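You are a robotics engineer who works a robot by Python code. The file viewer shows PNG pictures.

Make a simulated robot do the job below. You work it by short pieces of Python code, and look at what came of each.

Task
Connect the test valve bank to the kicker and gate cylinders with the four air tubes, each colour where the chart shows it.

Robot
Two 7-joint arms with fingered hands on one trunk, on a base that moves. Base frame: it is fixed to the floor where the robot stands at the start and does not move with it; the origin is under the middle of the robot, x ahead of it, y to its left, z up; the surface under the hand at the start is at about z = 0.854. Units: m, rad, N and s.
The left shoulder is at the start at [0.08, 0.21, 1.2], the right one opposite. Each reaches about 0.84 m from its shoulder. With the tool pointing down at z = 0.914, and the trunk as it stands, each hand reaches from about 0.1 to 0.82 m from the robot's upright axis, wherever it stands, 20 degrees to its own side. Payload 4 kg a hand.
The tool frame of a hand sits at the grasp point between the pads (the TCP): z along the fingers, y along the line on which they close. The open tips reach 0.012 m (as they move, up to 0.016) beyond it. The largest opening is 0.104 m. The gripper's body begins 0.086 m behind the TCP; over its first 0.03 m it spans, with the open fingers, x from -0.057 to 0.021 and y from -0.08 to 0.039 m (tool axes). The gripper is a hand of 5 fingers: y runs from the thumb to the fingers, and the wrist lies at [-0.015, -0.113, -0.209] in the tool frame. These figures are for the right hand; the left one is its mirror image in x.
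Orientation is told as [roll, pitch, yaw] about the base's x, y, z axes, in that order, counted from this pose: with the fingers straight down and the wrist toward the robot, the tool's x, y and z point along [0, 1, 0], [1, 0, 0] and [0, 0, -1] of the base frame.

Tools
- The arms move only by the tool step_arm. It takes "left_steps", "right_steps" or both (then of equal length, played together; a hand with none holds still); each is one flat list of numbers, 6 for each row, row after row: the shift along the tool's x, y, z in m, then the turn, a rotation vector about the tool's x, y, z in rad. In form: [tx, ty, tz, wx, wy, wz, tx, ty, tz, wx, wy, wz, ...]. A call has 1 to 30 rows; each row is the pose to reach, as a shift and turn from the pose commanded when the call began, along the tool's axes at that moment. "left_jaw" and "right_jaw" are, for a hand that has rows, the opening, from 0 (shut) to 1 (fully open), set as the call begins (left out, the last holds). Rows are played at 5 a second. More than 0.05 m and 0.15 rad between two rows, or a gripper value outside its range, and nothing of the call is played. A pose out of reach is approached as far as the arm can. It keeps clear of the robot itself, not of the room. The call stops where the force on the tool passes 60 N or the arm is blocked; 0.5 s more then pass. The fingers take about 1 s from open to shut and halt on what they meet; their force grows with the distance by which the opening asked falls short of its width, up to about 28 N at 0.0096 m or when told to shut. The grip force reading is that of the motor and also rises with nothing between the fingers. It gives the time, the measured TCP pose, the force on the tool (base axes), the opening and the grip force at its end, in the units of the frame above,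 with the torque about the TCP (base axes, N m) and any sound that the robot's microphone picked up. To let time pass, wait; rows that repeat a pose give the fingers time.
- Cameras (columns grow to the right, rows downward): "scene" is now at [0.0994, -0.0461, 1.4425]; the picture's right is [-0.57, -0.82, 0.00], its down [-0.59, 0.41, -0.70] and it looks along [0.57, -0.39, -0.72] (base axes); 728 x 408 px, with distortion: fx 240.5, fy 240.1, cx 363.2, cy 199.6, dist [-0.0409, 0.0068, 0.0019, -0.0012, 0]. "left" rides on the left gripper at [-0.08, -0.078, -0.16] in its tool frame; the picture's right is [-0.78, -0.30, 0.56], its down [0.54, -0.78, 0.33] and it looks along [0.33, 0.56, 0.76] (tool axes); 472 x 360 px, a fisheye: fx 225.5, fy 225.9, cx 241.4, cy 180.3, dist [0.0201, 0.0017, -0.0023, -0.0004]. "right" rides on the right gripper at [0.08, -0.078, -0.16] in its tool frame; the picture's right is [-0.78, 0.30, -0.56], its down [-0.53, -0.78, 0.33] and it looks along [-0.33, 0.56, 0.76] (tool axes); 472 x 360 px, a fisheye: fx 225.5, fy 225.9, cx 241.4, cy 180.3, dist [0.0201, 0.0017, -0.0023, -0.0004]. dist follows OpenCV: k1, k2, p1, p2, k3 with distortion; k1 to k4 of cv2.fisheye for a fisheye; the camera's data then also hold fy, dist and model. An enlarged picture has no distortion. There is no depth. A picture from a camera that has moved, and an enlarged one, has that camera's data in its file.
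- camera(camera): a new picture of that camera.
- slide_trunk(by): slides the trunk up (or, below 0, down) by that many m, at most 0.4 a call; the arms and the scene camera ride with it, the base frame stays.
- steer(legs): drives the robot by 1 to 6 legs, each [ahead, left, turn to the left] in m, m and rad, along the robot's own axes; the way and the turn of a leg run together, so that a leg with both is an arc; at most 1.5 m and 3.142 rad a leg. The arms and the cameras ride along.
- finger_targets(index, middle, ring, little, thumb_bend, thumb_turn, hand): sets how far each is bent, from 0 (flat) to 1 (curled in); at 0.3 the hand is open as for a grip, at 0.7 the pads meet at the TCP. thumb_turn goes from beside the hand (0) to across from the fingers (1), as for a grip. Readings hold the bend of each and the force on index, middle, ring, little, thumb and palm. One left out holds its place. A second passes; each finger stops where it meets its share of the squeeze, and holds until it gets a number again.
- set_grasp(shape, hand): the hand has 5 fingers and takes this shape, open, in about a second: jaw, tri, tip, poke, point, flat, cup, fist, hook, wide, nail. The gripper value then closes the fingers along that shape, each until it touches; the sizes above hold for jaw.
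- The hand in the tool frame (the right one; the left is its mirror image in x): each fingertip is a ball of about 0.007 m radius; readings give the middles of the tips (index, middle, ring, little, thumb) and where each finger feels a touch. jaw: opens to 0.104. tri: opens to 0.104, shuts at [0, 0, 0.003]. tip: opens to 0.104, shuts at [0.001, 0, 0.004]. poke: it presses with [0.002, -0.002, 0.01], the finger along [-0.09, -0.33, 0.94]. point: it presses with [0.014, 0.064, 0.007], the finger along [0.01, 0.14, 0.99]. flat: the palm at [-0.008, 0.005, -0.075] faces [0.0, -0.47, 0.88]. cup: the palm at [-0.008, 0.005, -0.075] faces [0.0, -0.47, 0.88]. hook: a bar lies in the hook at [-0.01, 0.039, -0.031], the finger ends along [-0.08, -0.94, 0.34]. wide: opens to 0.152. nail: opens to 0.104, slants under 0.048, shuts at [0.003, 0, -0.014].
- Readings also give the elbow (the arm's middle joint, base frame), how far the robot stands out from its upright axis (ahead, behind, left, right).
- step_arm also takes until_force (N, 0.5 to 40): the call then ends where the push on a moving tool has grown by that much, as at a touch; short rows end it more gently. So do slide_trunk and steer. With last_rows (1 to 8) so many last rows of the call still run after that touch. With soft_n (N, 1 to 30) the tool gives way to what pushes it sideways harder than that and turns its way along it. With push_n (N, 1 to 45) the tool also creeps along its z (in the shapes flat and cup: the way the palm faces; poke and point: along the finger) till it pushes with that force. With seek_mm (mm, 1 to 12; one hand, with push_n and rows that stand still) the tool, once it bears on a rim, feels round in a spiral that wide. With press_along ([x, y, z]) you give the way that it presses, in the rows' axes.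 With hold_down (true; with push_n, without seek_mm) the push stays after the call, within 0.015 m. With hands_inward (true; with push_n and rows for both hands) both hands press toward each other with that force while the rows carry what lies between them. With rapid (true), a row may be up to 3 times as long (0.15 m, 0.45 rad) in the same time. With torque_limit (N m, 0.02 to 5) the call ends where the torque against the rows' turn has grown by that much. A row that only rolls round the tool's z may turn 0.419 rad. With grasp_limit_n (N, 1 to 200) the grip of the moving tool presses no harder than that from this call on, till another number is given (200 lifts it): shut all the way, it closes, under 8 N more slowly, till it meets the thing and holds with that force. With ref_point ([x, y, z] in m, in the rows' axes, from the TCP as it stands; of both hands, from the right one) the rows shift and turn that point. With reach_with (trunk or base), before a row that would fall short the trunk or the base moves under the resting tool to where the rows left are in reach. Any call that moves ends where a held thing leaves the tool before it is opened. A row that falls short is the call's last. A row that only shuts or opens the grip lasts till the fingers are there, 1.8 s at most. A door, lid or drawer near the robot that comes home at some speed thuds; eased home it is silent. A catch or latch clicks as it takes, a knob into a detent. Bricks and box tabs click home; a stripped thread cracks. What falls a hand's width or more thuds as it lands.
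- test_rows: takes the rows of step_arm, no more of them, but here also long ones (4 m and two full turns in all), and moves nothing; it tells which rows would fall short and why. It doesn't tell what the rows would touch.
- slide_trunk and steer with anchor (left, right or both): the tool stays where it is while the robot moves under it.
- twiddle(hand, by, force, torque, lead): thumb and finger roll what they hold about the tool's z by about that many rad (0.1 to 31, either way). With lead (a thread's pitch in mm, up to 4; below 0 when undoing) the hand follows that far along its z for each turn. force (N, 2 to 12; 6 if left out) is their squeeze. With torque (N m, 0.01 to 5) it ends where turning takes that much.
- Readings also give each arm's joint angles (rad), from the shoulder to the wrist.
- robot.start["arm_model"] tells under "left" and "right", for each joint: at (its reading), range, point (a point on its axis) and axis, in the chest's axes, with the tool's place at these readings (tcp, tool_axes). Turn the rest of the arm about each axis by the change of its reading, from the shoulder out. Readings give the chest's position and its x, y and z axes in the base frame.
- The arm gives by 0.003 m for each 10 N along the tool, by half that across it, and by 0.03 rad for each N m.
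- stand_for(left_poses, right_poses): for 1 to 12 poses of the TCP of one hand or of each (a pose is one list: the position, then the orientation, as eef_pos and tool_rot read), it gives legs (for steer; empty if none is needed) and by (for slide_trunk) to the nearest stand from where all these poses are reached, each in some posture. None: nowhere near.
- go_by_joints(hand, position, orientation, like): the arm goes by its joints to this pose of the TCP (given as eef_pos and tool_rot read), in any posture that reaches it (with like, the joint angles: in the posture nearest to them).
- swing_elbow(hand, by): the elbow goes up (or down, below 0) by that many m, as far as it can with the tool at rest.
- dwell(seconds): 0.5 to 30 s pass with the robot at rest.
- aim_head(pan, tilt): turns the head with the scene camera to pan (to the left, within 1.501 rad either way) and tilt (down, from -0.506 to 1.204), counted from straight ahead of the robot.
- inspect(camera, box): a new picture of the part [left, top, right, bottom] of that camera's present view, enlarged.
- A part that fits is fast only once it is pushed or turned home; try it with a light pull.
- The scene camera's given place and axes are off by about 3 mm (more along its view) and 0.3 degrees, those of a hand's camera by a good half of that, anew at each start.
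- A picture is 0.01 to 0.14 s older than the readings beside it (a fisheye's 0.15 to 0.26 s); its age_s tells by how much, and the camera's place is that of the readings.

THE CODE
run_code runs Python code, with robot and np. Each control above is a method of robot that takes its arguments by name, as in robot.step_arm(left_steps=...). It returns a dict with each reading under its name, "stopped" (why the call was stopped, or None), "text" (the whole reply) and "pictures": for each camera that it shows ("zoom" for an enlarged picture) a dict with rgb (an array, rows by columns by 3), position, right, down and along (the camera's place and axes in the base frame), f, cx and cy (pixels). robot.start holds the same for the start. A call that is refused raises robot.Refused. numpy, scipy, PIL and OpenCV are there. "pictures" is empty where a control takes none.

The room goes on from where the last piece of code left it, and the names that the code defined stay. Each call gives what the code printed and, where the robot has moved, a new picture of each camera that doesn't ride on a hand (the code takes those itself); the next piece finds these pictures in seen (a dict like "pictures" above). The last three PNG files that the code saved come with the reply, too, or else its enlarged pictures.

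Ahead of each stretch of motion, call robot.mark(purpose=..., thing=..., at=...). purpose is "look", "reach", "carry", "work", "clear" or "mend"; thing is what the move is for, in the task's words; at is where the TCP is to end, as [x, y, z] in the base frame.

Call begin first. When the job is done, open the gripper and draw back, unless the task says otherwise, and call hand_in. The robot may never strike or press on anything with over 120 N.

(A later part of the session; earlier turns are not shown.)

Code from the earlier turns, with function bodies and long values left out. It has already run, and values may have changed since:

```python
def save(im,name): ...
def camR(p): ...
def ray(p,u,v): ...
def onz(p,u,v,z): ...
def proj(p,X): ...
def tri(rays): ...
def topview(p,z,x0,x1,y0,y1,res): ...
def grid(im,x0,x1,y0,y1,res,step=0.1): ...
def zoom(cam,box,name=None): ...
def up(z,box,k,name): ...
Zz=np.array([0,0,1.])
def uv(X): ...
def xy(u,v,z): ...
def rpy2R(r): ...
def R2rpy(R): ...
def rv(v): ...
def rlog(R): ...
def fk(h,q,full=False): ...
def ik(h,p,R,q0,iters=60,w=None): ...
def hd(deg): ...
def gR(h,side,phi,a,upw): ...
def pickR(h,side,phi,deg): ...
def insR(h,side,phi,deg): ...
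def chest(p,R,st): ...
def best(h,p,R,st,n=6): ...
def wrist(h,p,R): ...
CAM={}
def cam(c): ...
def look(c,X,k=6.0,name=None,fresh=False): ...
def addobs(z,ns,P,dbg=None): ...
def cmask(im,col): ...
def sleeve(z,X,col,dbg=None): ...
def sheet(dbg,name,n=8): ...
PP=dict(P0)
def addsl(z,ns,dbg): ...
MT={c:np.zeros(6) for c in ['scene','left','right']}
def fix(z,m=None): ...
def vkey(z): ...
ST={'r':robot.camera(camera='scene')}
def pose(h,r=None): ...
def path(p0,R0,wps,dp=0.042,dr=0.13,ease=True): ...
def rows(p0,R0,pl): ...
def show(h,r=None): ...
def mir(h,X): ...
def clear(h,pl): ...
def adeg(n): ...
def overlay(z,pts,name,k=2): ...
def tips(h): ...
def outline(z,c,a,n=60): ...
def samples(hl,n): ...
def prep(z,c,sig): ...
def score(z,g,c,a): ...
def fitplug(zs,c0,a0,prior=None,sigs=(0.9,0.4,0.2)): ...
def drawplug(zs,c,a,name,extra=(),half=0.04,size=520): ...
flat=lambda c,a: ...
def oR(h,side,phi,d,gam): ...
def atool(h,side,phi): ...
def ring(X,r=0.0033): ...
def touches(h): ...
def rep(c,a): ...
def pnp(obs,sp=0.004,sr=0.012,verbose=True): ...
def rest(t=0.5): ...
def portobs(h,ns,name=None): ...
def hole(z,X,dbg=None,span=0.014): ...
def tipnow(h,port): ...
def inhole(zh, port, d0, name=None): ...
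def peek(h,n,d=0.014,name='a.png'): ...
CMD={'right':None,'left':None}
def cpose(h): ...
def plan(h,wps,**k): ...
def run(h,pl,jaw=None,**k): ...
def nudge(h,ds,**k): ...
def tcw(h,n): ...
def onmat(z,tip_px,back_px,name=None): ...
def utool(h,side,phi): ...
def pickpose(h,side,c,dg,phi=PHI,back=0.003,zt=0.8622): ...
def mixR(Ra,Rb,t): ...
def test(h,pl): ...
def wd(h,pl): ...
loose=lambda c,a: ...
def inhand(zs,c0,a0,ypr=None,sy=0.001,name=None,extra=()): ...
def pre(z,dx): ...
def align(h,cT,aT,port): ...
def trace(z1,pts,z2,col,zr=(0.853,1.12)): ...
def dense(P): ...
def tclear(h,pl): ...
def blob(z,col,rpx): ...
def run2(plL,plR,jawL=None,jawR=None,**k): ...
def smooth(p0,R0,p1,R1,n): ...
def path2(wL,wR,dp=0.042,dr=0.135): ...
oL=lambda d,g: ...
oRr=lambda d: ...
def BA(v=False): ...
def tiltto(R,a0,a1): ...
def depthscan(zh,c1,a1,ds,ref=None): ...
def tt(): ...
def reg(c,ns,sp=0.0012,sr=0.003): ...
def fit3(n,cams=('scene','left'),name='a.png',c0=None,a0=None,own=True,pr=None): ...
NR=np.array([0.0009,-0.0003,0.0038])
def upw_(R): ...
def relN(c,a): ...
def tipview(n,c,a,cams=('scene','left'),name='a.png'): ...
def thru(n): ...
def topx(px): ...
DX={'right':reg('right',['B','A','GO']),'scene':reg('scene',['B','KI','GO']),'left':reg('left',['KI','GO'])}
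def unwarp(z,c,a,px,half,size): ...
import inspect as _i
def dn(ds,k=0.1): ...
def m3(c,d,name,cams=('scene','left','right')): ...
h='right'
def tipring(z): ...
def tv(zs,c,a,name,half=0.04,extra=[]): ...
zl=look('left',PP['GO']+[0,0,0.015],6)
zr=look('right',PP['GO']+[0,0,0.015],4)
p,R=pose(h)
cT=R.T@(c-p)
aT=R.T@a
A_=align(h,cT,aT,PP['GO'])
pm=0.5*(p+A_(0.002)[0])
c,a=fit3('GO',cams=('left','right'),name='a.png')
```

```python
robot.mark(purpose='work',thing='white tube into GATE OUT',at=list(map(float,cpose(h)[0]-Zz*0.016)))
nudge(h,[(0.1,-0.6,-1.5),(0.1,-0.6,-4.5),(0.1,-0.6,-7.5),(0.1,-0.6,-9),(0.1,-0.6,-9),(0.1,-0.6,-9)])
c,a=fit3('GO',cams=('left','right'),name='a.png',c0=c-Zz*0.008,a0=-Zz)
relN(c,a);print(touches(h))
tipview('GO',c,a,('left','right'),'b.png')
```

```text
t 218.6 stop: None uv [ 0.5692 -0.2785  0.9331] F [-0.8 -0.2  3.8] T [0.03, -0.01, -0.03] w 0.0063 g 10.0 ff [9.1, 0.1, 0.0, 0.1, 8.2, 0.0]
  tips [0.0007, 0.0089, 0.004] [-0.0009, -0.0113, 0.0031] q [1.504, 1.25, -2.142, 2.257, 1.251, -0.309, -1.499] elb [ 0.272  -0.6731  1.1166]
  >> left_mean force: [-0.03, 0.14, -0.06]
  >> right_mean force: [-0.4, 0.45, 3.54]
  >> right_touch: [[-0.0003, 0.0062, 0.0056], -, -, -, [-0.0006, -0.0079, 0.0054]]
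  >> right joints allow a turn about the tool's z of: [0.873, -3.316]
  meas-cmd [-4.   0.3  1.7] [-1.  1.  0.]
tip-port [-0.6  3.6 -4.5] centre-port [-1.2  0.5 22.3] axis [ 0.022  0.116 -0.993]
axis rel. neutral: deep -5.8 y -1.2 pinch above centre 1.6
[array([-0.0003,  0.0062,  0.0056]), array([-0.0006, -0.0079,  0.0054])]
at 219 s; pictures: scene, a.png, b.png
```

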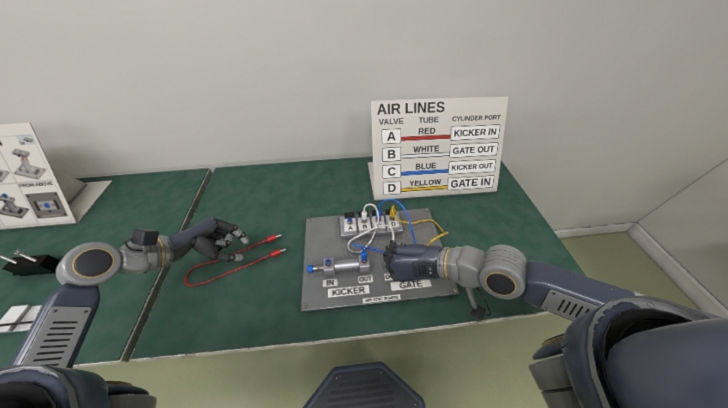

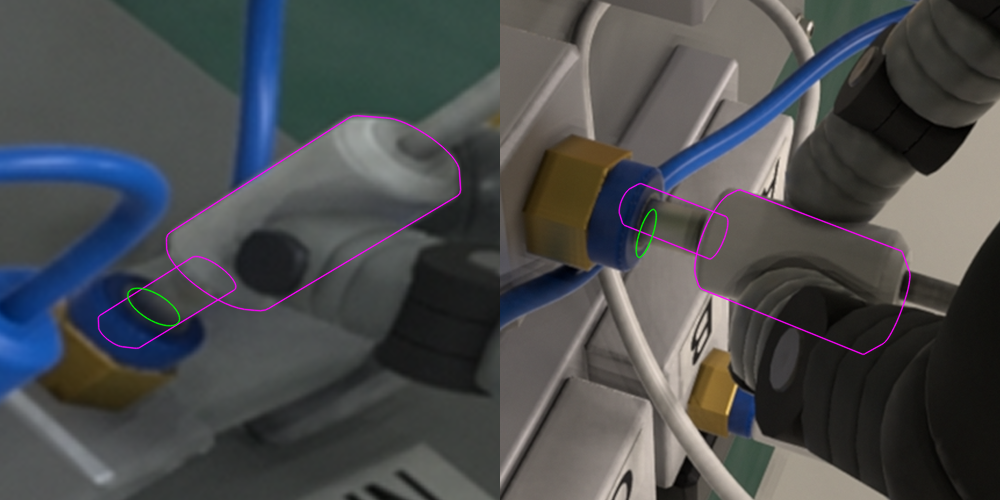

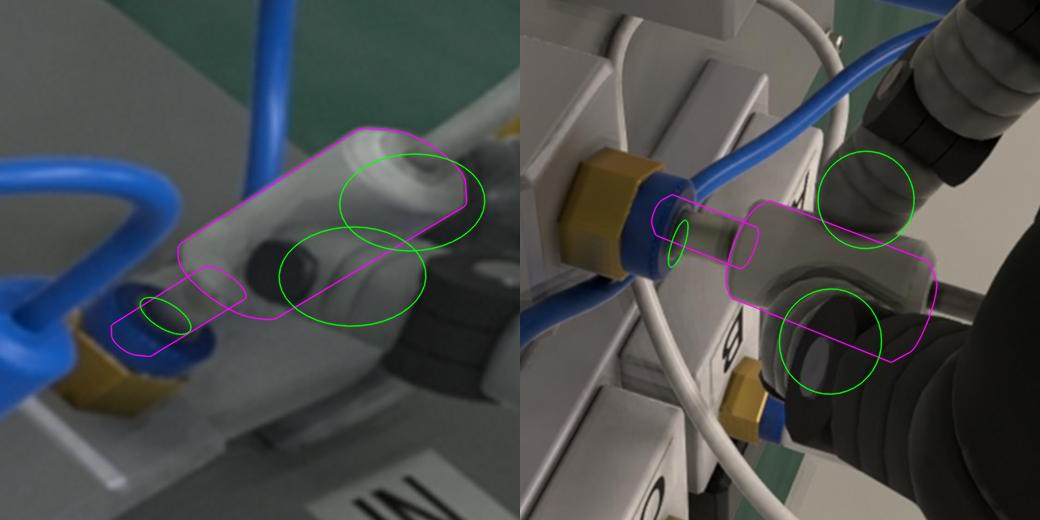

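```python
DX['right']=reg('right',['KI']);
c,a=fit3('GO',cams=('left','right'),name='a.png',c0=PP['GO']+Zz*0.022,a0=-Zz,pr=thru('GO'))
relN(c,a)
def truepose(h):
    # pose of the hand corrected by its camera's registration
    z=cam(h) if h not in CAM else CAM[h];z=dict(z);z['cam']=h
    f0=fix(z);f1=fix(z,MT[h]+DX[h]);Rd=camR(f1)@camR(f0).T;p,R=pose(h)
    return f1['position']+Rd@(p-f0['position']),Rd@R
def relN2(c,a):
    p,R=truepose(h);N=p+R@mir(h,NR);w=upw_(R);x=c+a*((N-c)@a)
    print('(registered) deep',round((x-N)@w*1000,1),'y',round((x-N)@R[:,1]*1000,1),'pinch above centre',round(-(N-c)@a*1000,1),'true-meas',np.round(uv(p-pose(h)[0])*1000,1))
relN2(c,a)
```

```text
right KI [229.9086 235.1566] [-2.9727 -7.4595]
pnp [-0.2  1.   0.2 -2.1 -0.4  0. ] res mm [[-0.01, 0.03]]
tip-port [ 0.1  0.  -4.8] centre-port [-1.  -0.  22.1] axis [ 0.042  0.003 -0.999]
axis rel. neutral: deep -5.8 y -1.6 pinch above centre 1.8
(registered) deep -4.9 y -0.5 pinch above centre 1.9 true-meas [ 1.1 -0.8  0.1]
at 219 s; pictures: a.png
```

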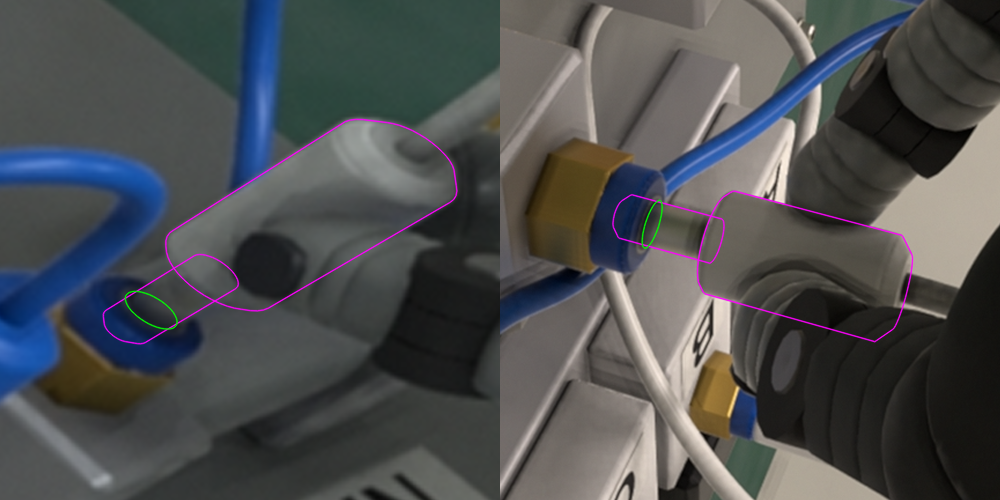

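```python
nudge(h,[(0.6,0,-2),(1.0,0,-3),(1.0,0,-3),(1.0,0,-3)])
DX['right']=reg('right',['KI']);
c,a=fit3('GO',cams=('left','right'),name='a.png',c0=PP['GO']+Zz*0.021,a0=-Zz,pr=thru('GO'))
relN(c,a);relN2(c,a);print(touches(h))
```

```text
t 219.5 stop: None uv [ 0.5705 -0.278   0.9299] F [-0.6  0.1  4.1] T [0.01, 0.01, -0.01] w 0.0063 g 10.4 ff [9.4, 0.1, 0.0, 0.0, 8.2, 0.1]
  tips [0.0007, 0.0089, 0.004] [0.0003, -0.0124, 0.0035] q [1.499, 1.25, -2.152, 2.246, 1.258, -0.297, -1.511] elb [ 0.2775 -0.673   1.1202]
  >> left_mean force: [0.22, 0.27, 0.41]
  >> right_mean force: [-0.55, 0.97, 4.59]
  >> right_touch: [[0.0003, 0.0046, 0.0058], -, -, -, [-0.0012, -0.007, 0.0046]]
  >> right joints allow a turn about the tool's z of: [0.873, -3.316]
  meas-cmd [-3.7  0.9  1.5] [1. 1. 1.]
tip-port [ 0.1 -0.2 -7.6] centre-port [-0.4  0.5 19.4] axis [ 0.019 -0.026 -0.999]
axis rel. neutral: deep -5.2 y -1.4 pinch above centre 1.3
(registered) deep -5.2 y -1.4 pinch above centre 1.3 true-meas [ 0.  0. -0.]
[array([0.0003, 0.0046, 0.0058]), array([-0.0012, -0.007 ,  0.0046])]
at 220 s; pictures: scene, a.png
```

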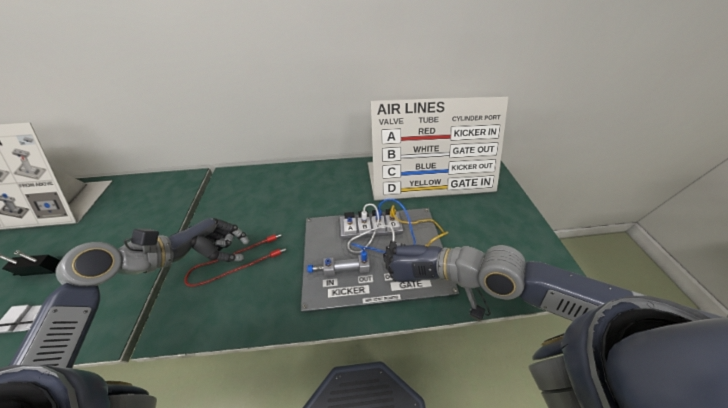

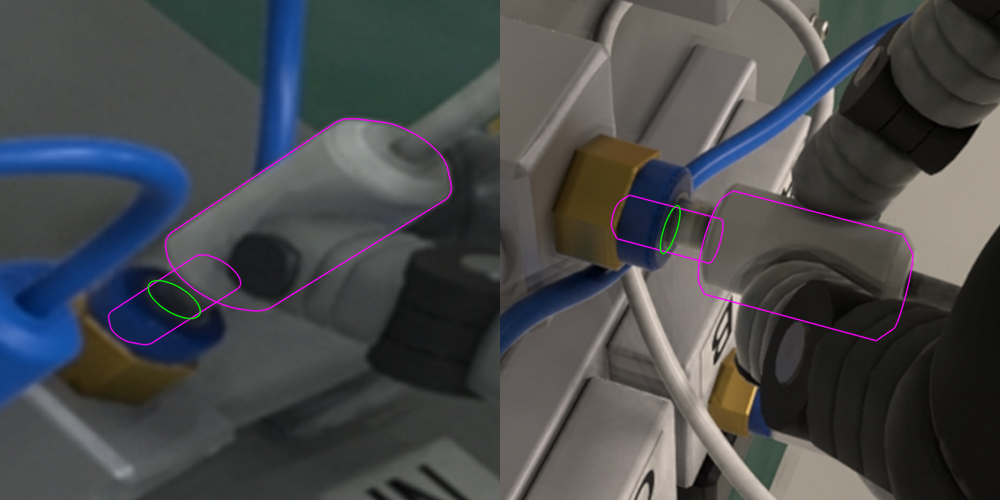

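```python
p,R=cpose(h);w=upw_(R)
d=-w*0.0042+Zz*0.0008-R[:,1]*0.0003
run(h,[(p,R),(p+Zz*0.0005,R),(p+d*0.6,R),(p+d,R),(p+d,R),(p+d,R)],jaw=0.18)
DX['right']=reg('right',['KI','A']);
c,a=fit3('GO',cams=('left','right'),name='tmp.jpg',c0=PP['GO']+Zz*0.02,a0=-Zz,pr=thru('GO'))
relN(c,a);relN2(c,a);tipview('GO',c,a,('left','right'),'a.png')
```

```text
t 222.6 stop: None uv [ 0.5769 -0.2789  0.9288] F [ 0.8  0.2 -0.6] T [-0.01, -0.01, -0.01] w 0.0183 g 0.2 ff [0.1, 0.0, 0.0, 0.1, 0.0, 0.0]
  tips [0.0003, 0.0172, 0.0041] [0.0002, -0.0172, 0.0027] q [1.478, 1.255, -2.138, 2.231, 1.276, -0.295, -1.513] elb [ 0.283  -0.6708  1.1177]
  >> left_mean force: [-0.01, -0.01, 0.3]
  >> right_mean force: [-0.04, 0.13, 0.05]
  >> right joints allow a turn about the tool's z of: [0.873, -3.316]
  meas-cmd [-1.4 -0.8 -0.4] [1. 2. 0.]
tip-port [-0.  -0.2 -8.3] centre-port [-0.6  1.  18.6] axis [ 0.02  -0.044 -0.999]
axis rel. neutral: deep 0.8 y 1.6 pinch above centre 0.7
(registered) deep 0.8 y 1.6 pinch above centre 0.7 true-meas [ 0. -0. -0.]
at 223 s; pictures: scene, a.png
```

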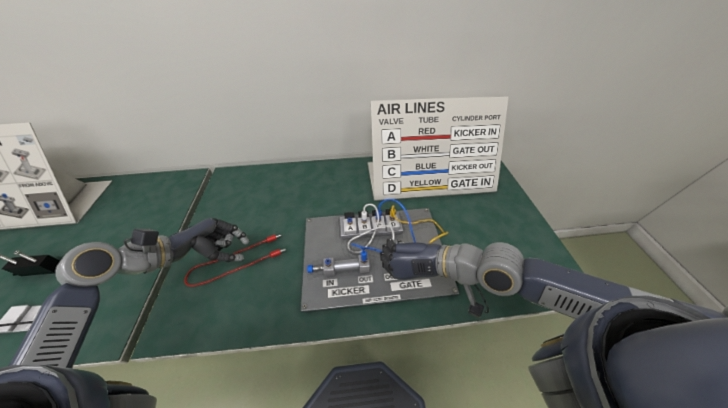

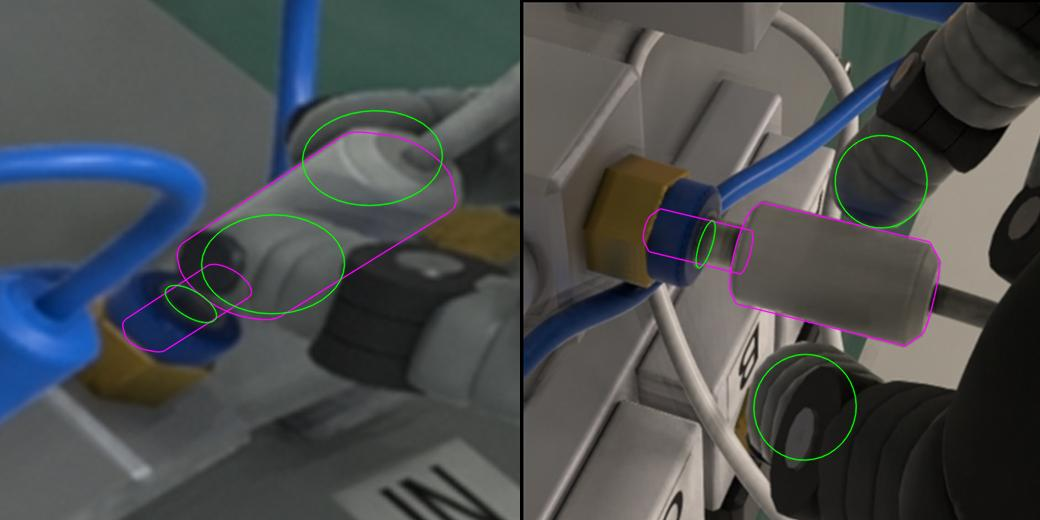

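```python
p,R=cpose(h);w=upw_(R)
p1=p+w*0.0007+R[:,1]*0.0012+Zz*0.0015
run(h,[(p1,R)]*6,jaw=0.0,grasp_limit_n=16)
print(touches(h))
nudge(h,[(0,0,-2),(0,0,-4),(0,0,-5),(0,0,-5),(0,0,-5)])
c,a=fit3('GO',cams=('left','right'),name='tmp.jpg',c0=PP['GO']+Zz*0.019,a0=-Zz,pr=thru('GO'))
relN(c,a);tipview('GO',c,a,('left','right'),'a.png');print(touches(h))
```

```text
t 224.1 stop: None uv [ 0.5757 -0.2773  0.9305] F [ 0.4 -0.8 -0.4] T [0.0, 0.0, -0.01] w 0.009 g 15.9 ff [14.4, 0.0, 0.0, 0.0, 14.8, 0.0]
  tips [0.0008, 0.0098, 0.0033] [-0.0002, -0.0137, 0.002] q [1.482, 1.246, -2.133, 2.238, 1.258, -0.305, -1.499] elb [ 0.2798 -0.6721  1.1144]
  >> left_mean force: [-0.17, -0.17, 0.08]
  >> right_mean force: [0.39, 0.07, 0.01]
  >> right_touch: [[0.0013, 0.0061, 0.0043], -, -, -, [0.0, -0.0078, 0.0027]]
  >> right joints allow a turn about the tool's z of: [0.873, -3.316]
  meas-cmd [-1.7 -0.2 -0.2] [1. 2. 2.]
[array([0.0013, 0.0061, 0.0043]), array([ 0.    , -0.0078,  0.0027])]
t 225.4 stop: None uv [ 0.5753 -0.2768  0.9291] F [-0.1  1.1  6.6] T [0.04, -0.01, 0.03] w 0.0088 g 16.5 ff [15.5, 0.0, 0.0, 0.0, 14.7, 0.1]
  tips [0.0008, 0.0098, 0.0033] [-0.001, -0.0121, 0.0016] q [1.482, 1.251, -2.149, 2.231, 1.272, -0.283, -1.52] elb [ 0.2838 -0.6707  1.1175]
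  >> left_mean force: [0.0, -0.15, -0.27]
  >> right_mean force: [1.36, 1.24, 5.91]
  >> right_touch: [[0.002, 0.0059, 0.0039], -, -, -, [-0.0013, -0.0063, 0.0026]]
  >> right joints allow a turn about the tool's z of: [0.873, -3.316]
  meas-cmd [-2.1  0.3  3.4] [ 4. -4.  2.]
tip-port [ 0.5 -0.3 -7.1] centre-port [-1.4  1.3 19.7] axis [ 0.07  -0.059 -0.996]
axis rel. neutral: deep 0.5 y -0.4 pinch above centre -0.0
[array([0.002 , 0.0059, 0.0039]), array([-0.0013, -0.0063,  0.0026])]
at 225 s; pictures: scene, a.png
```

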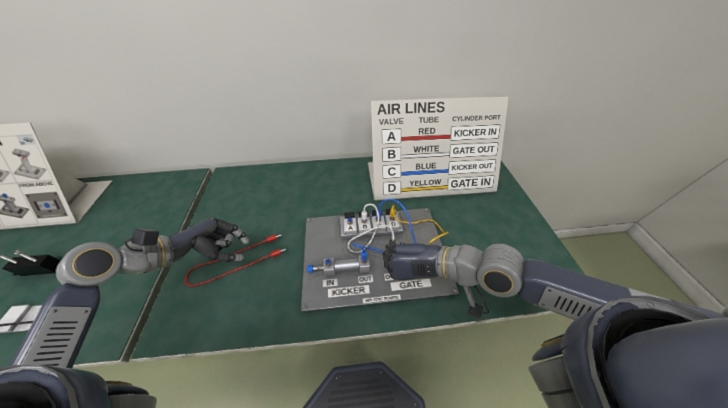

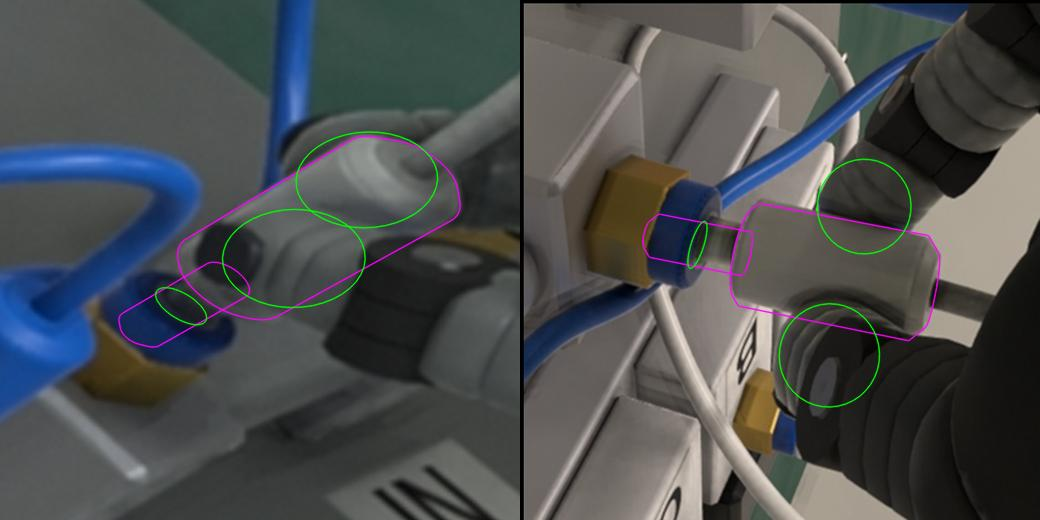

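```python
nudge(h,[(0.08*d+0.3,0.03*d,-d) for d in (1.5,4,7,10,12.5,14,14,14)],jaw=0.0,grasp_limit_n=26)
c,a=fit3('GO',cams=('left','right'),name='tmp.jpg',c0=PP['GO']+Zz*0.014,a0=-Zz,pr=thru('GO'))
relN(c,a);tipview('GO',c,a,('left','right'),'a.png');print(touches(h))
```

```text
t 227.0 stop: None uv [ 0.5752 -0.2759  0.9223] F [-1.6 -3.6 21.9] T [0.2, -0.1, -0.06] w 0.0066 g 25.9 ff [23.2, 0.1, 0.0, 0.1, 28.1, 0.1]
  tips [0.0005, 0.0085, 0.0042] [-0.0071, -0.0125, 0.0025] q [1.482, 1.229, -2.183, 2.211, 1.25, -0.251, -1.536] elb [ 0.2809 -0.6678  1.1091]
  >> left_mean force: [-0.24, -0.06, -0.18]
  >> right_mean force: [-2.46, -3.28, 21.81]
  >> right_touch: [[0.0016, 0.0054, 0.0041], -, -, -, [-0.0069, -0.008, 0.0009]]
  >> right joints allow a turn about the tool's z of: [0.698, -3.316]
  meas-cmd [-3.6  0.8 10.6] [ 14. -15.   1.]
tip-port [  0.1  -5.2 -13. ] centre-port [ 0.   4.6 12.1] axis [ 0.001 -0.362 -0.932]
axis rel. neutral: deep -1.6 y 1.5 pinch above centre 0.1
[array([0.0016, 0.0054, 0.0041]), array([-0.0069, -0.008 ,  0.0009])]
at 227 s; pictures: scene, a.png
```

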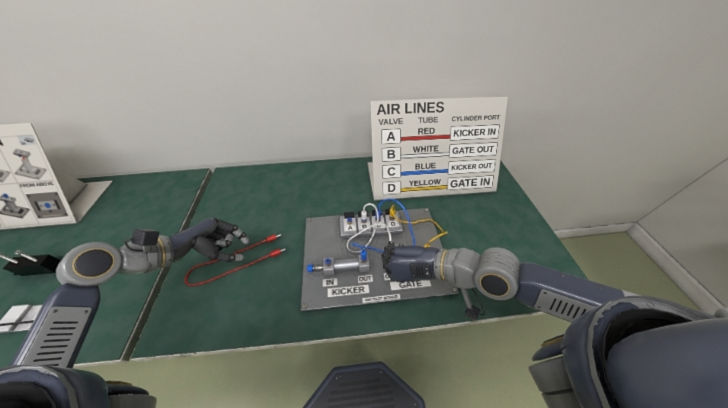

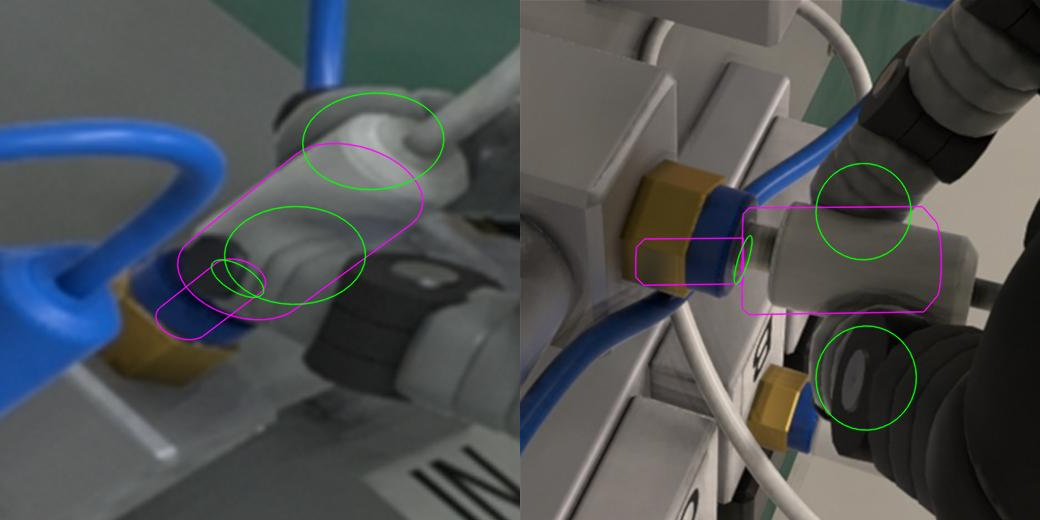

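```python
DX['right']=reg('right',['KI','A'])
zl=pre(look('left',PP['GO']+[0,0,0.015],6),DX['left']);zr=pre(look('right',PP['GO']+[0,0,0.015],4),DX['right'])
best=None
for d0 in (0.008,0.0095):
  for tl in (-0.12,0):
    a0=xy(0,tl,-1);a0/=np.linalg.norm(a0)
    c,a=fitplug([zl,zr],PP['GO']-a0*(0.027-d0),a0,loose if 0 else (lambda c,a:0.1*thru('GO')(c,a)))
    s=sum(score(fix(z),prep(z,c,0.2),c,a) for z in (zl,zr));print(round(s,2),np.round(uv(c+0.027*a-PP['GO'])*1000,1),np.round(uv(a),3))
    if best is None or s>best[0]:best=(s,c,a)
s,c,a=best
drawplug([zl,zr],c,a,'a.png',[ring(PP['GO']),np.array([PP['GO'],PP['GO']+Zz*0.05])],0.035,size=700)
```

```text
0.61 [ 1.  -2.3 -7. ] [ 0.025 -0.228 -0.973]
0.53 [ 0.6 -0.8 -6.5] [-0.005 -0.072 -0.997]
0.82 [-1.2  0.1 -9.7] [-0.04  -0.146 -0.989]
0.82 [-1.2  0.1 -9.7] [-0.04  -0.146 -0.988]
at 227 s; pictures: a.png
```

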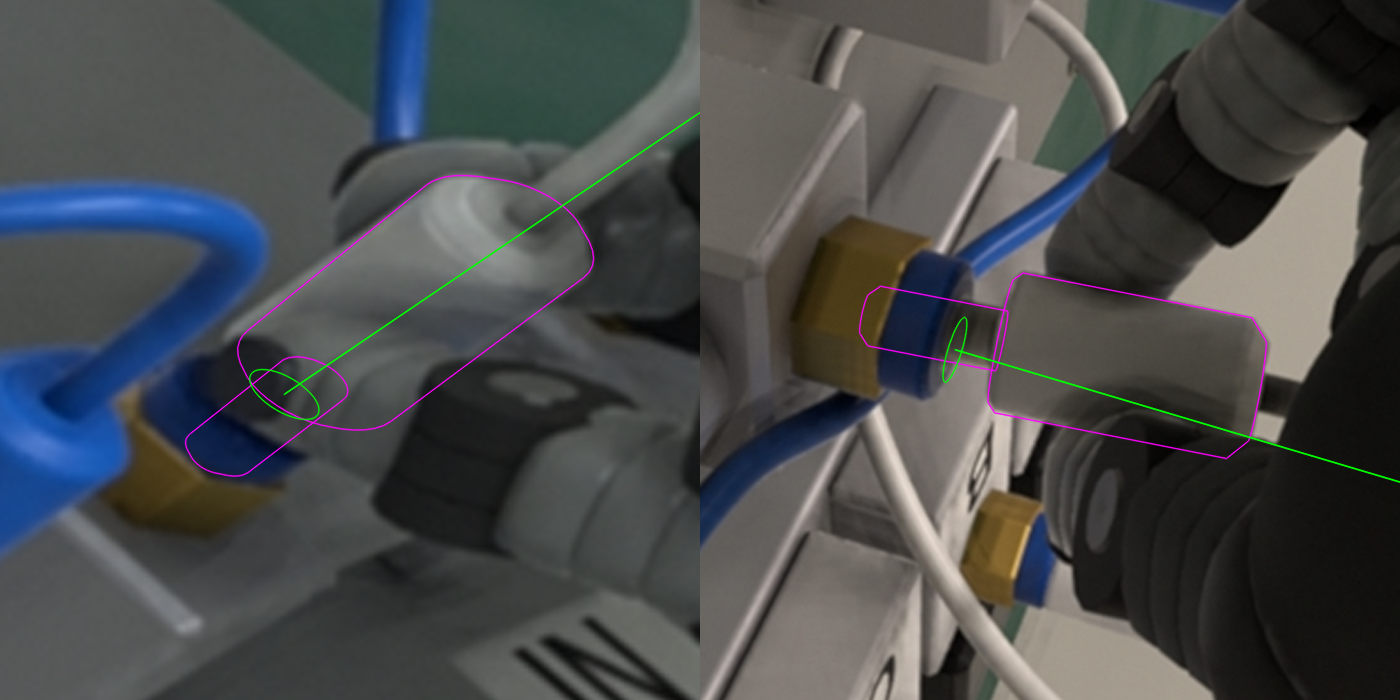

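```python
nudge(h,[(-0.6,-1.3,0),(-1.3,-2.8,-0.5),(-1.3,-3.0,-2),(-1.3,-3.0,-2.5),(-1.3,-3.0,-2.5),(-1.3,-3.0,-2.5)])
zl=pre(look('left',PP['GO']+[0,0,0.015],6),DX['left']);zr=pre(look('right',PP['GO']+[0,0,0.015],4),DX['right'])
drawplug([zl,zr],PP['GO']+Zz*0.013,-Zz,'a.png',[ring(PP['GO'])],0.035,size=700)
```

```text
t 228.3 stop: None uv [ 0.5721 -0.275   0.9199] F [-0.1  0.3 21.2] T [0.2, -0.04, -0.02] w 0.0063 g 26.2 ff [24.4, 0.0, 0.0, 0.1, 25.8, 0.0]
  tips [0.0005, 0.0085, 0.0042] [-0.0088, -0.0119, 0.0008] q [1.477, 1.251, -2.199, 2.208, 1.281, -0.22, -1.56] elb [ 0.2851 -0.6711  1.1154]
  >> left_mean force: [0.21, 0.47, 0.11]
  >> right_mean force: [-0.07, 0.47, 21.37]
  >> right_touch: [[-0.0003, 0.0051, 0.0047], -, -, -, [-0.0074, -0.0066, 0.0008]]
  >> right joints allow a turn about the tool's z of: [0.698, -3.316]
  meas-cmd [-5.3  4.6 10.7] [ 19. -14.   1.]
at 228 s; pictures: scene, a.png
```

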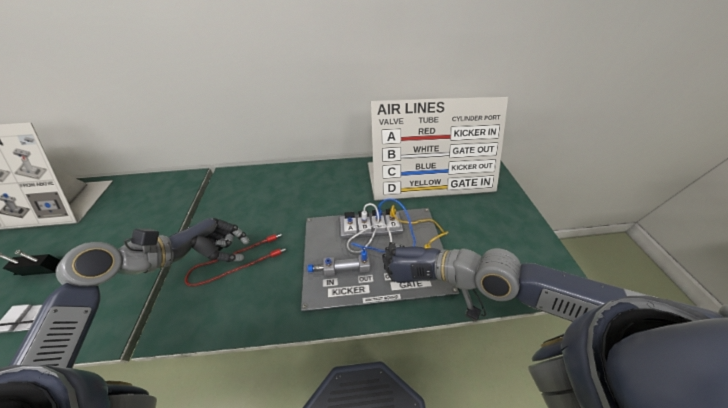

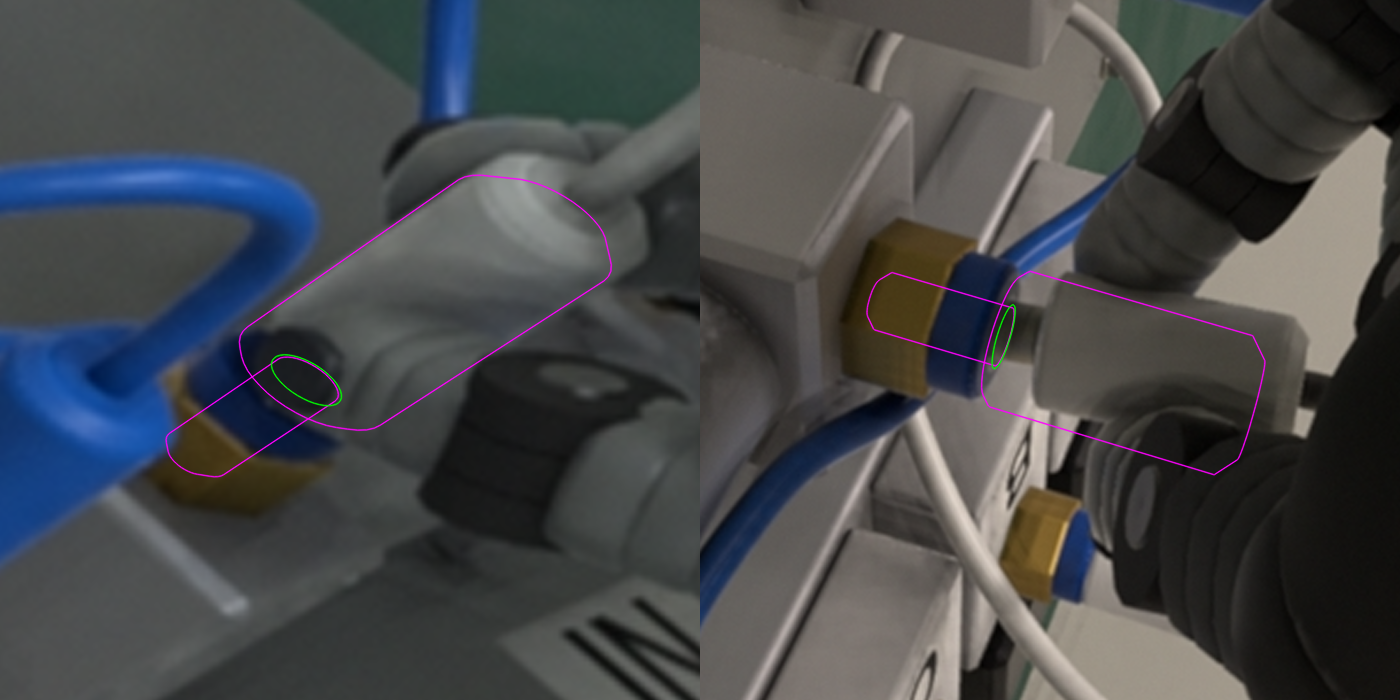

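```python
p,R=cpose(h);pm,Rm=pose(h)
ic=np.array([0.0,0.007,0.0045])
axr=np.cross(R[:,1],Zz);axr/=np.linalg.norm(axr)
def rolled(th,sh,dz,p=p,R=R):
    Rn=rv(axr*th)@R;return p+R@ic-Rn@ic-R[:,1]*sh-Zz*dz,Rn
pl=[rolled(0.22*f,0.0013*f,0.001*f) for f in (0.15,0.35,0.55,0.75,0.9,1,1,1)]
act=[(q+(pm-p)-Zz*0.0045,Q) for q,Q in pl[-1:]]
clear(h,act);tclear(h,act);print(test(h,pl))
```

```text
1 rows {'table': (0.045, 'cam', 0), 'wall': (0.46, 'litDIP', 0), 'chart': (0.239, 'litDIP', 0), 'valves': (0.109, 'midDIP', 0), 'cyl': (0.021, 'thumb', 0)}
 tube blue (0.003, 'thtip', 0)
 tube yellow (0.036, 'thumb', 0)
every row is in reach
right fingertips at the last pose, as now bent (base frame): [[0.451, -0.45, 0.905], [0.405, -0.467, 0.946], [0.407, -0.472, 0.963], [0.41, -0.476, 0.976], [0.452, -0.473, 0.911]]
at 228 s; pictures: scene
```

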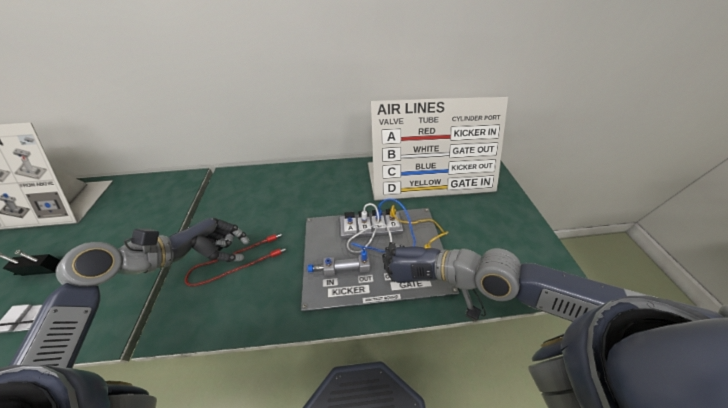

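```python
run(h,pl)
zl=pre(look('left',PP['GO']+[0,0,0.015],6),DX['left']);zr=pre(look('right',PP['GO']+[0,0,0.015],4),DX['right'])
drawplug([zl,zr],PP['GO']+Zz*0.013,-Zz,'a.png',[ring(PP['GO'])],0.035,size=700)
print([np.round(uv(t-PP['GO'])*1000,1) for t in tips(h)])
```

```text
t 230.0 stop: None uv [ 0.5728 -0.2772  0.918 ] F [ 0.   2.2 20.1] T [0.19, -0.06, -0.01] w 0.0057 g 26.3 ff [25.2, 0.1, 0.1, 0.0, 23.8, 0.0]
  tips [0.0005, 0.0085, 0.0042] [-0.0124, -0.0083, 0.0001] q [1.702, 1.031, -2.169, 2.087, 1.99, -0.475, -2.299] elb [ 0.2184 -0.6443  1.0532]
  >> left_mean force: [0.24, -0.27, -0.3]
  >> right_mean force: [0.61, 3.04, 19.57]
  >> right_touch: [[-0.0001, 0.0064, 0.0048], -, -, -, [-0.0102, -0.0052, -0.0003]]
  >> right joints allow a turn about the tool's z of: [0.349, -3.491]
  meas-cmd [-5.1  4.1 11.4] [12. -9.  6.]
[array([-5.4, 10.3, 10.7]), array([ 3.7, -7.1, 19.6])]
at 230 s; pictures: scene, a.png
```

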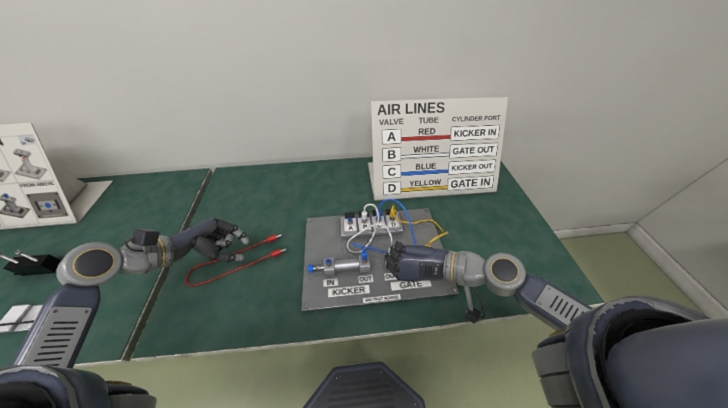

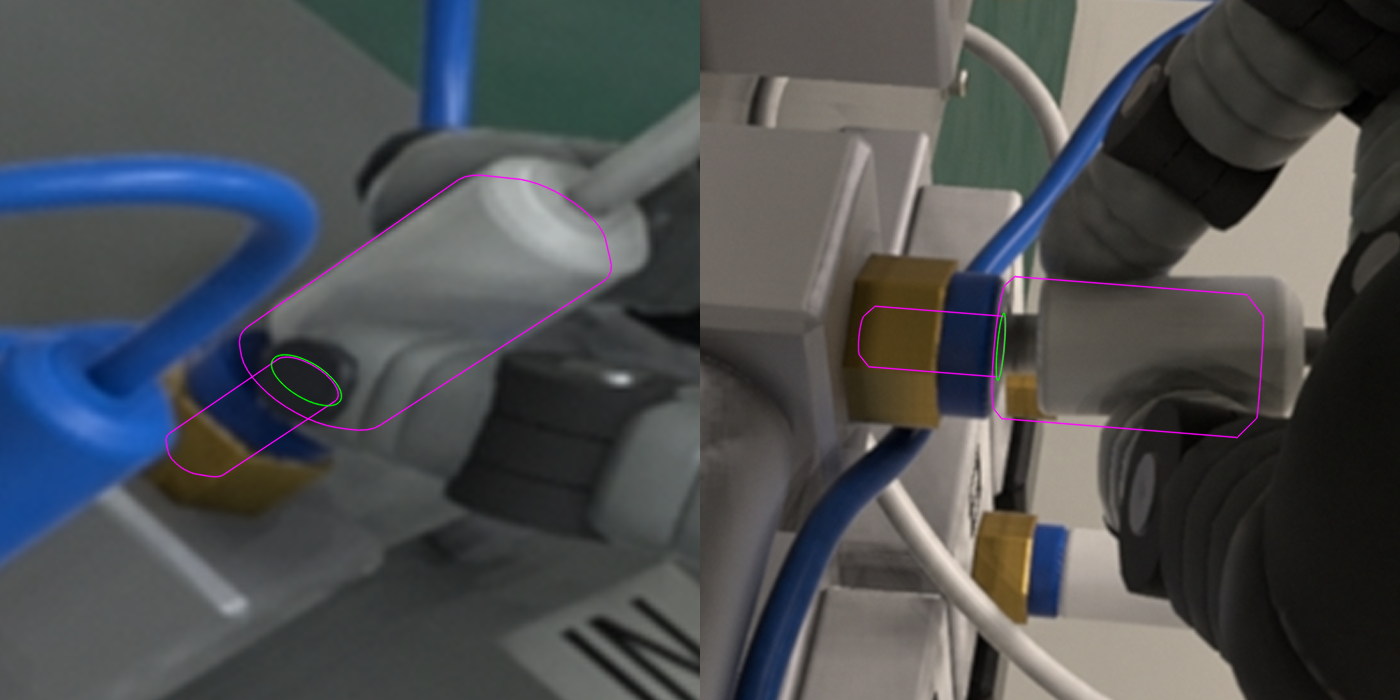

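```python
print(np.round(ST['r']['right_fingertips'],4))
p,R=cpose(h);pm,Rm=pose(h)
PH2=20
R2=insR(h,'index',PH2,195);cS=PP['GO']+Zz*(0.027-0.0095)
off0=xy(-0.0012,-0.0003,-0.0003)
p2=cS+Zz*0.005+hd(195)*0.0005-R2@NR-off0
Nm=pm+Rm@NR
u1=(pm+Zz*0.001-off0,Rm)
u0=(0.3*p+0.7*u1[0],R)
mid=[( (1-f)*(u1[0]+Rm@NR)+f*(p2+R2@NR)+Zz*0.004*np.sin(np.pi*min(1,f*1.0))*0.5-mixR(Rm,R2,f)@NR,mixR(Rm,R2,f)) for f in (0.1,0.3,0.52,0.74,0.92,1)]
pl=[u0,u1,(u1[0]+Zz*0.002,Rm)]+mid+[mid[-1]]*2
print([np.round(uv(q+Q@NR-PP['GO'])*1000,1).tolist() for q,Q in pl])
clear(h,pl);tclear(h,pl);wd(h,pl);print(test(h,pl+[(p2-Zz*0.02,R2)]))
```

```text
[[ 0.0005  0.0085  0.0042]
 [-0.0088 -0.0023 -0.058 ]
 [-0.0251 -0.0035 -0.0655]
 [-0.0373 -0.0054 -0.0713]
 [-0.0124 -0.0083  0.0001]]
[[-1.3, 0.9, 6.1], [-2.5, 2.2, 10.0], [-2.5, 2.2, 12.0], [-2.1, 2.0, 11.9], [-1.5, 1.6, 15.4], [-0.8, 1.2, 18.6], [-0.1, 0.7, 20.9], [0.5, 0.3, 22.3], [0.7, 0.2, 22.8], [0.7, 0.2, 22.8], [0.7, 0.2, 22.8]]
11 rows {'table': (0.048, 'cam', 0), 'wall': (0.418, 'wrist', 8), 'chart': (0.197, 'wrist', 8), 'valves': (0.097, 'ringDIP', 10), 'cyl': (0.022, 'thumb', 0)}
 tube blue (0.005, 'thtip', 0)
 tube yellow (0.033, 'thumb', 4)
wrist-shoulder [0.26, 0.26, 0.26, 0.26, 0.25, 0.25, 0.27, 0.28, 0.29, 0.29, 0.29]
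every row is in reach
right fingertips at the last pose, as now bent (base frame): [[0.451, -0.447, 0.909], [0.438, -0.458, 0.971], [0.45, -0.46, 0.984], [0.46, -0.462, 0.992], [0.46, -0.466, 0.917]]
at 230 s; pictures: scene
```

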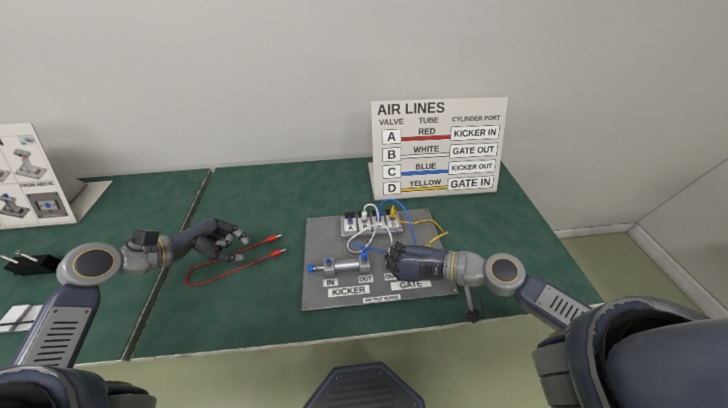

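```python
Nf=p2+R2@NR
def cen(q,Q,k):
    N=q+Q@NR;d=Nf-N;d[2]=0;return (q+d*k,Q)
pl=[cen(q,Q,min(1,0.3+0.3*i)) for i,(q,Q) in enumerate(pl)]
robot.mark(purpose='mend',thing='white tube at GATE OUT, new grip',at=list(map(float,p2)))
run(h,pl,jaw=0.22)
PH=PH2;at=atool(h,'index',PH);ut=utool(h,'index',PH)
DX['right']=reg('right',['KI','A'])
c,a=fit3('GO',cams=('left','right'),name='tmp.jpg',c0=cS,a0=-Zz,pr=thru('GO'))
relN(c,a);relN2(c,a);tipview('GO',c,a,('left','right'),'a.png')
z=look('left',PP['GO']+[0,0,0.04],3,'b.png')
```

```text
t 232.3 stop: None uv [ 0.5772 -0.2767  0.9334] F [-0.3  0.2 -0.5] T [0.01, -0.02, -0.02] w 0.0249 g 0.0 ff [0.0, 0.0, 0.1, 0.0, 0.0, 0.0]
  tips [0.0003, 0.0186, 0.0042] [0.0002, -0.02, 0.0027] q [1.0, 1.735, -1.957, 2.019, 2.105, -0.545, -1.353] elb [ 0.4146 -0.6445  1.2571]
  >> left_mean force: [-0.23, 0.03, -0.11]
  >> right_mean force: [0.22, 0.2, -0.02]
  >> right joints allow a turn about the tool's z of: [0.0, -3.491]
  meas-cmd [-1.9  1.1  0.3] [1. 1. 3.]
right KI [224.8349 240.9451] [-2.6874 -2.9969]
pnp [-0.2  0.4  0.1 -0.9 -0.4  0.1] res mm [[-0.01, 0.01]]
tip-port [-0.2 -0.1 -9.8] centre-port [ 0.1  0.1 17.2] axis [-0.01  -0.006 -1.   ]
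axis rel. neutral: deep -1.0 y -1.5 pinch above centre 5.9
(registered) deep -0.7 y -0.9 pinch above centre 5.5 true-meas [ 0.4 -0.4 -0.3]
at 232 s; pictures: scene, a.png, b.png
```

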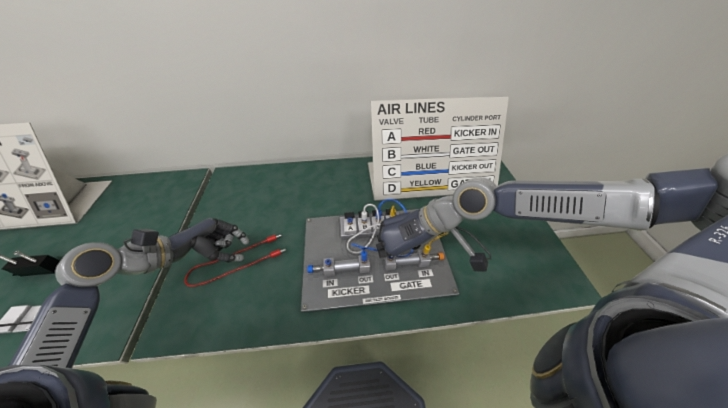

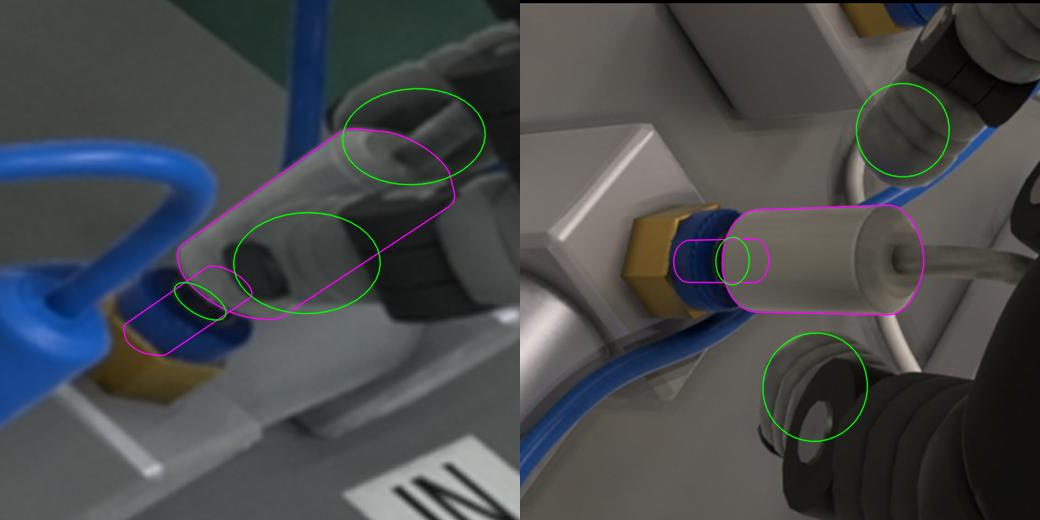

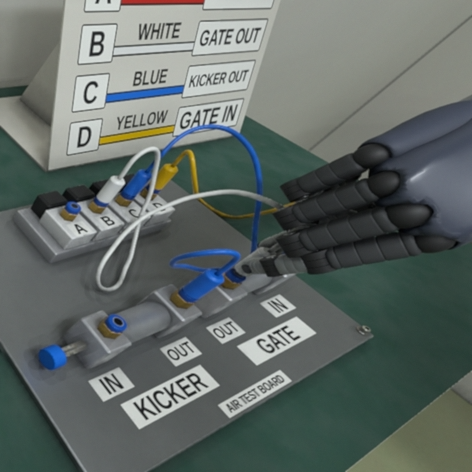

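```python
robot.mark(purpose='work',thing='white tube into GATE OUT',at=list(map(float,p2-Zz*0.008)))
p,R=cpose(h)
run(h,[(p,R)]*6,jaw=0.0,grasp_limit_n=18)
print(touches(h))
nudge(h,[(0,0,-2),(0,0,-4),(0,0,-5),(0,0,-5),(0,0,-5)])
DX['right']=reg('right',['KI'])
c,a=fit3('GO',cams=('left','right'),name='tmp.jpg',c0=cS,a0=-Zz,pr=thru('GO'))
relN(c,a);relN2(c,a);tipview('GO',c,a,('left','right'),'a.png');print(touches(h))
```

```text
t 234.6 stop: None uv [ 0.577  -0.2765  0.9331] F [-0.9  0.2  0.5] T [0.01, -0.03, 0.0] w 0.0088 g 18.2 ff [16.7, 0.0, 0.0, 0.0, 15.8, 0.0]
  tips [0.0021, 0.0101, 0.004] [-0.0001, -0.0121, 0.0022] q [1.002, 1.733, -1.958, 2.019, 2.105, -0.543, -1.356] elb [ 0.4175 -0.6448  1.2556]
  >> left_mean force: [-0.08, -0.02, -0.04]
  >> right_mean force: [0.04, 0.4, -0.07]
  >> right_touch: [[0.0009, 0.0071, 0.0042], -, -, -, [0.0004, -0.0073, 0.0032]]
  >> right joints allow a turn about the tool's z of: [0.0, -3.491]
  meas-cmd [-2.1  1.3  0. ] [2. 2. 5.]
[array([0.0009, 0.0071, 0.0042]), array([ 0.0004, -0.0073,  0.0032])]
t 235.7 stop: None uv [ 0.5768 -0.2769  0.9326] F [-0.3 -0.7 10.5] T [0.03, 0.02, 0.0] w 0.0089 g 18.0 ff [17.4, 0.0, 0.1, 0.0, 18.4, 0.0]
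  tips [0.0021, 0.0101, 0.004] [-0.0001, -0.0121, 0.0022] q [1.002, 1.726, -1.962, 2.019, 2.096, -0.536, -1.354] elb [ 0.4154 -0.6429  1.26  ]
  >> left_mean force: [0.74, -0.2, 0.19]
  >> right_mean force: [-0.27, -0.21, 10.81]
  >> right_touch: [[0.001, 0.0074, 0.004], -, -, -, [-0.0016, -0.0065, 0.0031]]
  >> right joints allow a turn about the tool's z of: [0.0, -3.491]
  meas-cmd [-2.2  0.9  4.5] [ 1. -5.  3.]
right KI [220.4434 245.1902] [-6.5176  0.7621]
pnp [ 0.4 -0.1 -0.1  0.2  0.7  0.1] res mm [[0.01, -0.0]]
tip-port [ -0.3  -0.6 -10.1] centre-port [ 0.4  0.7 16.9] axis [-0.029 -0.049 -0.998]
axis rel. neutral: deep -2.0 y -0.7 pinch above centre 5.4
(registered) deep -1.9 y -0.9 pinch above centre 5.8 true-meas [0.1 0.2 0.4]
[array([0.001 , 0.0074, 0.004 ]), array([-0.0016, -0.0065,  0.0031])]
at 236 s; pictures: scene, a.png
```

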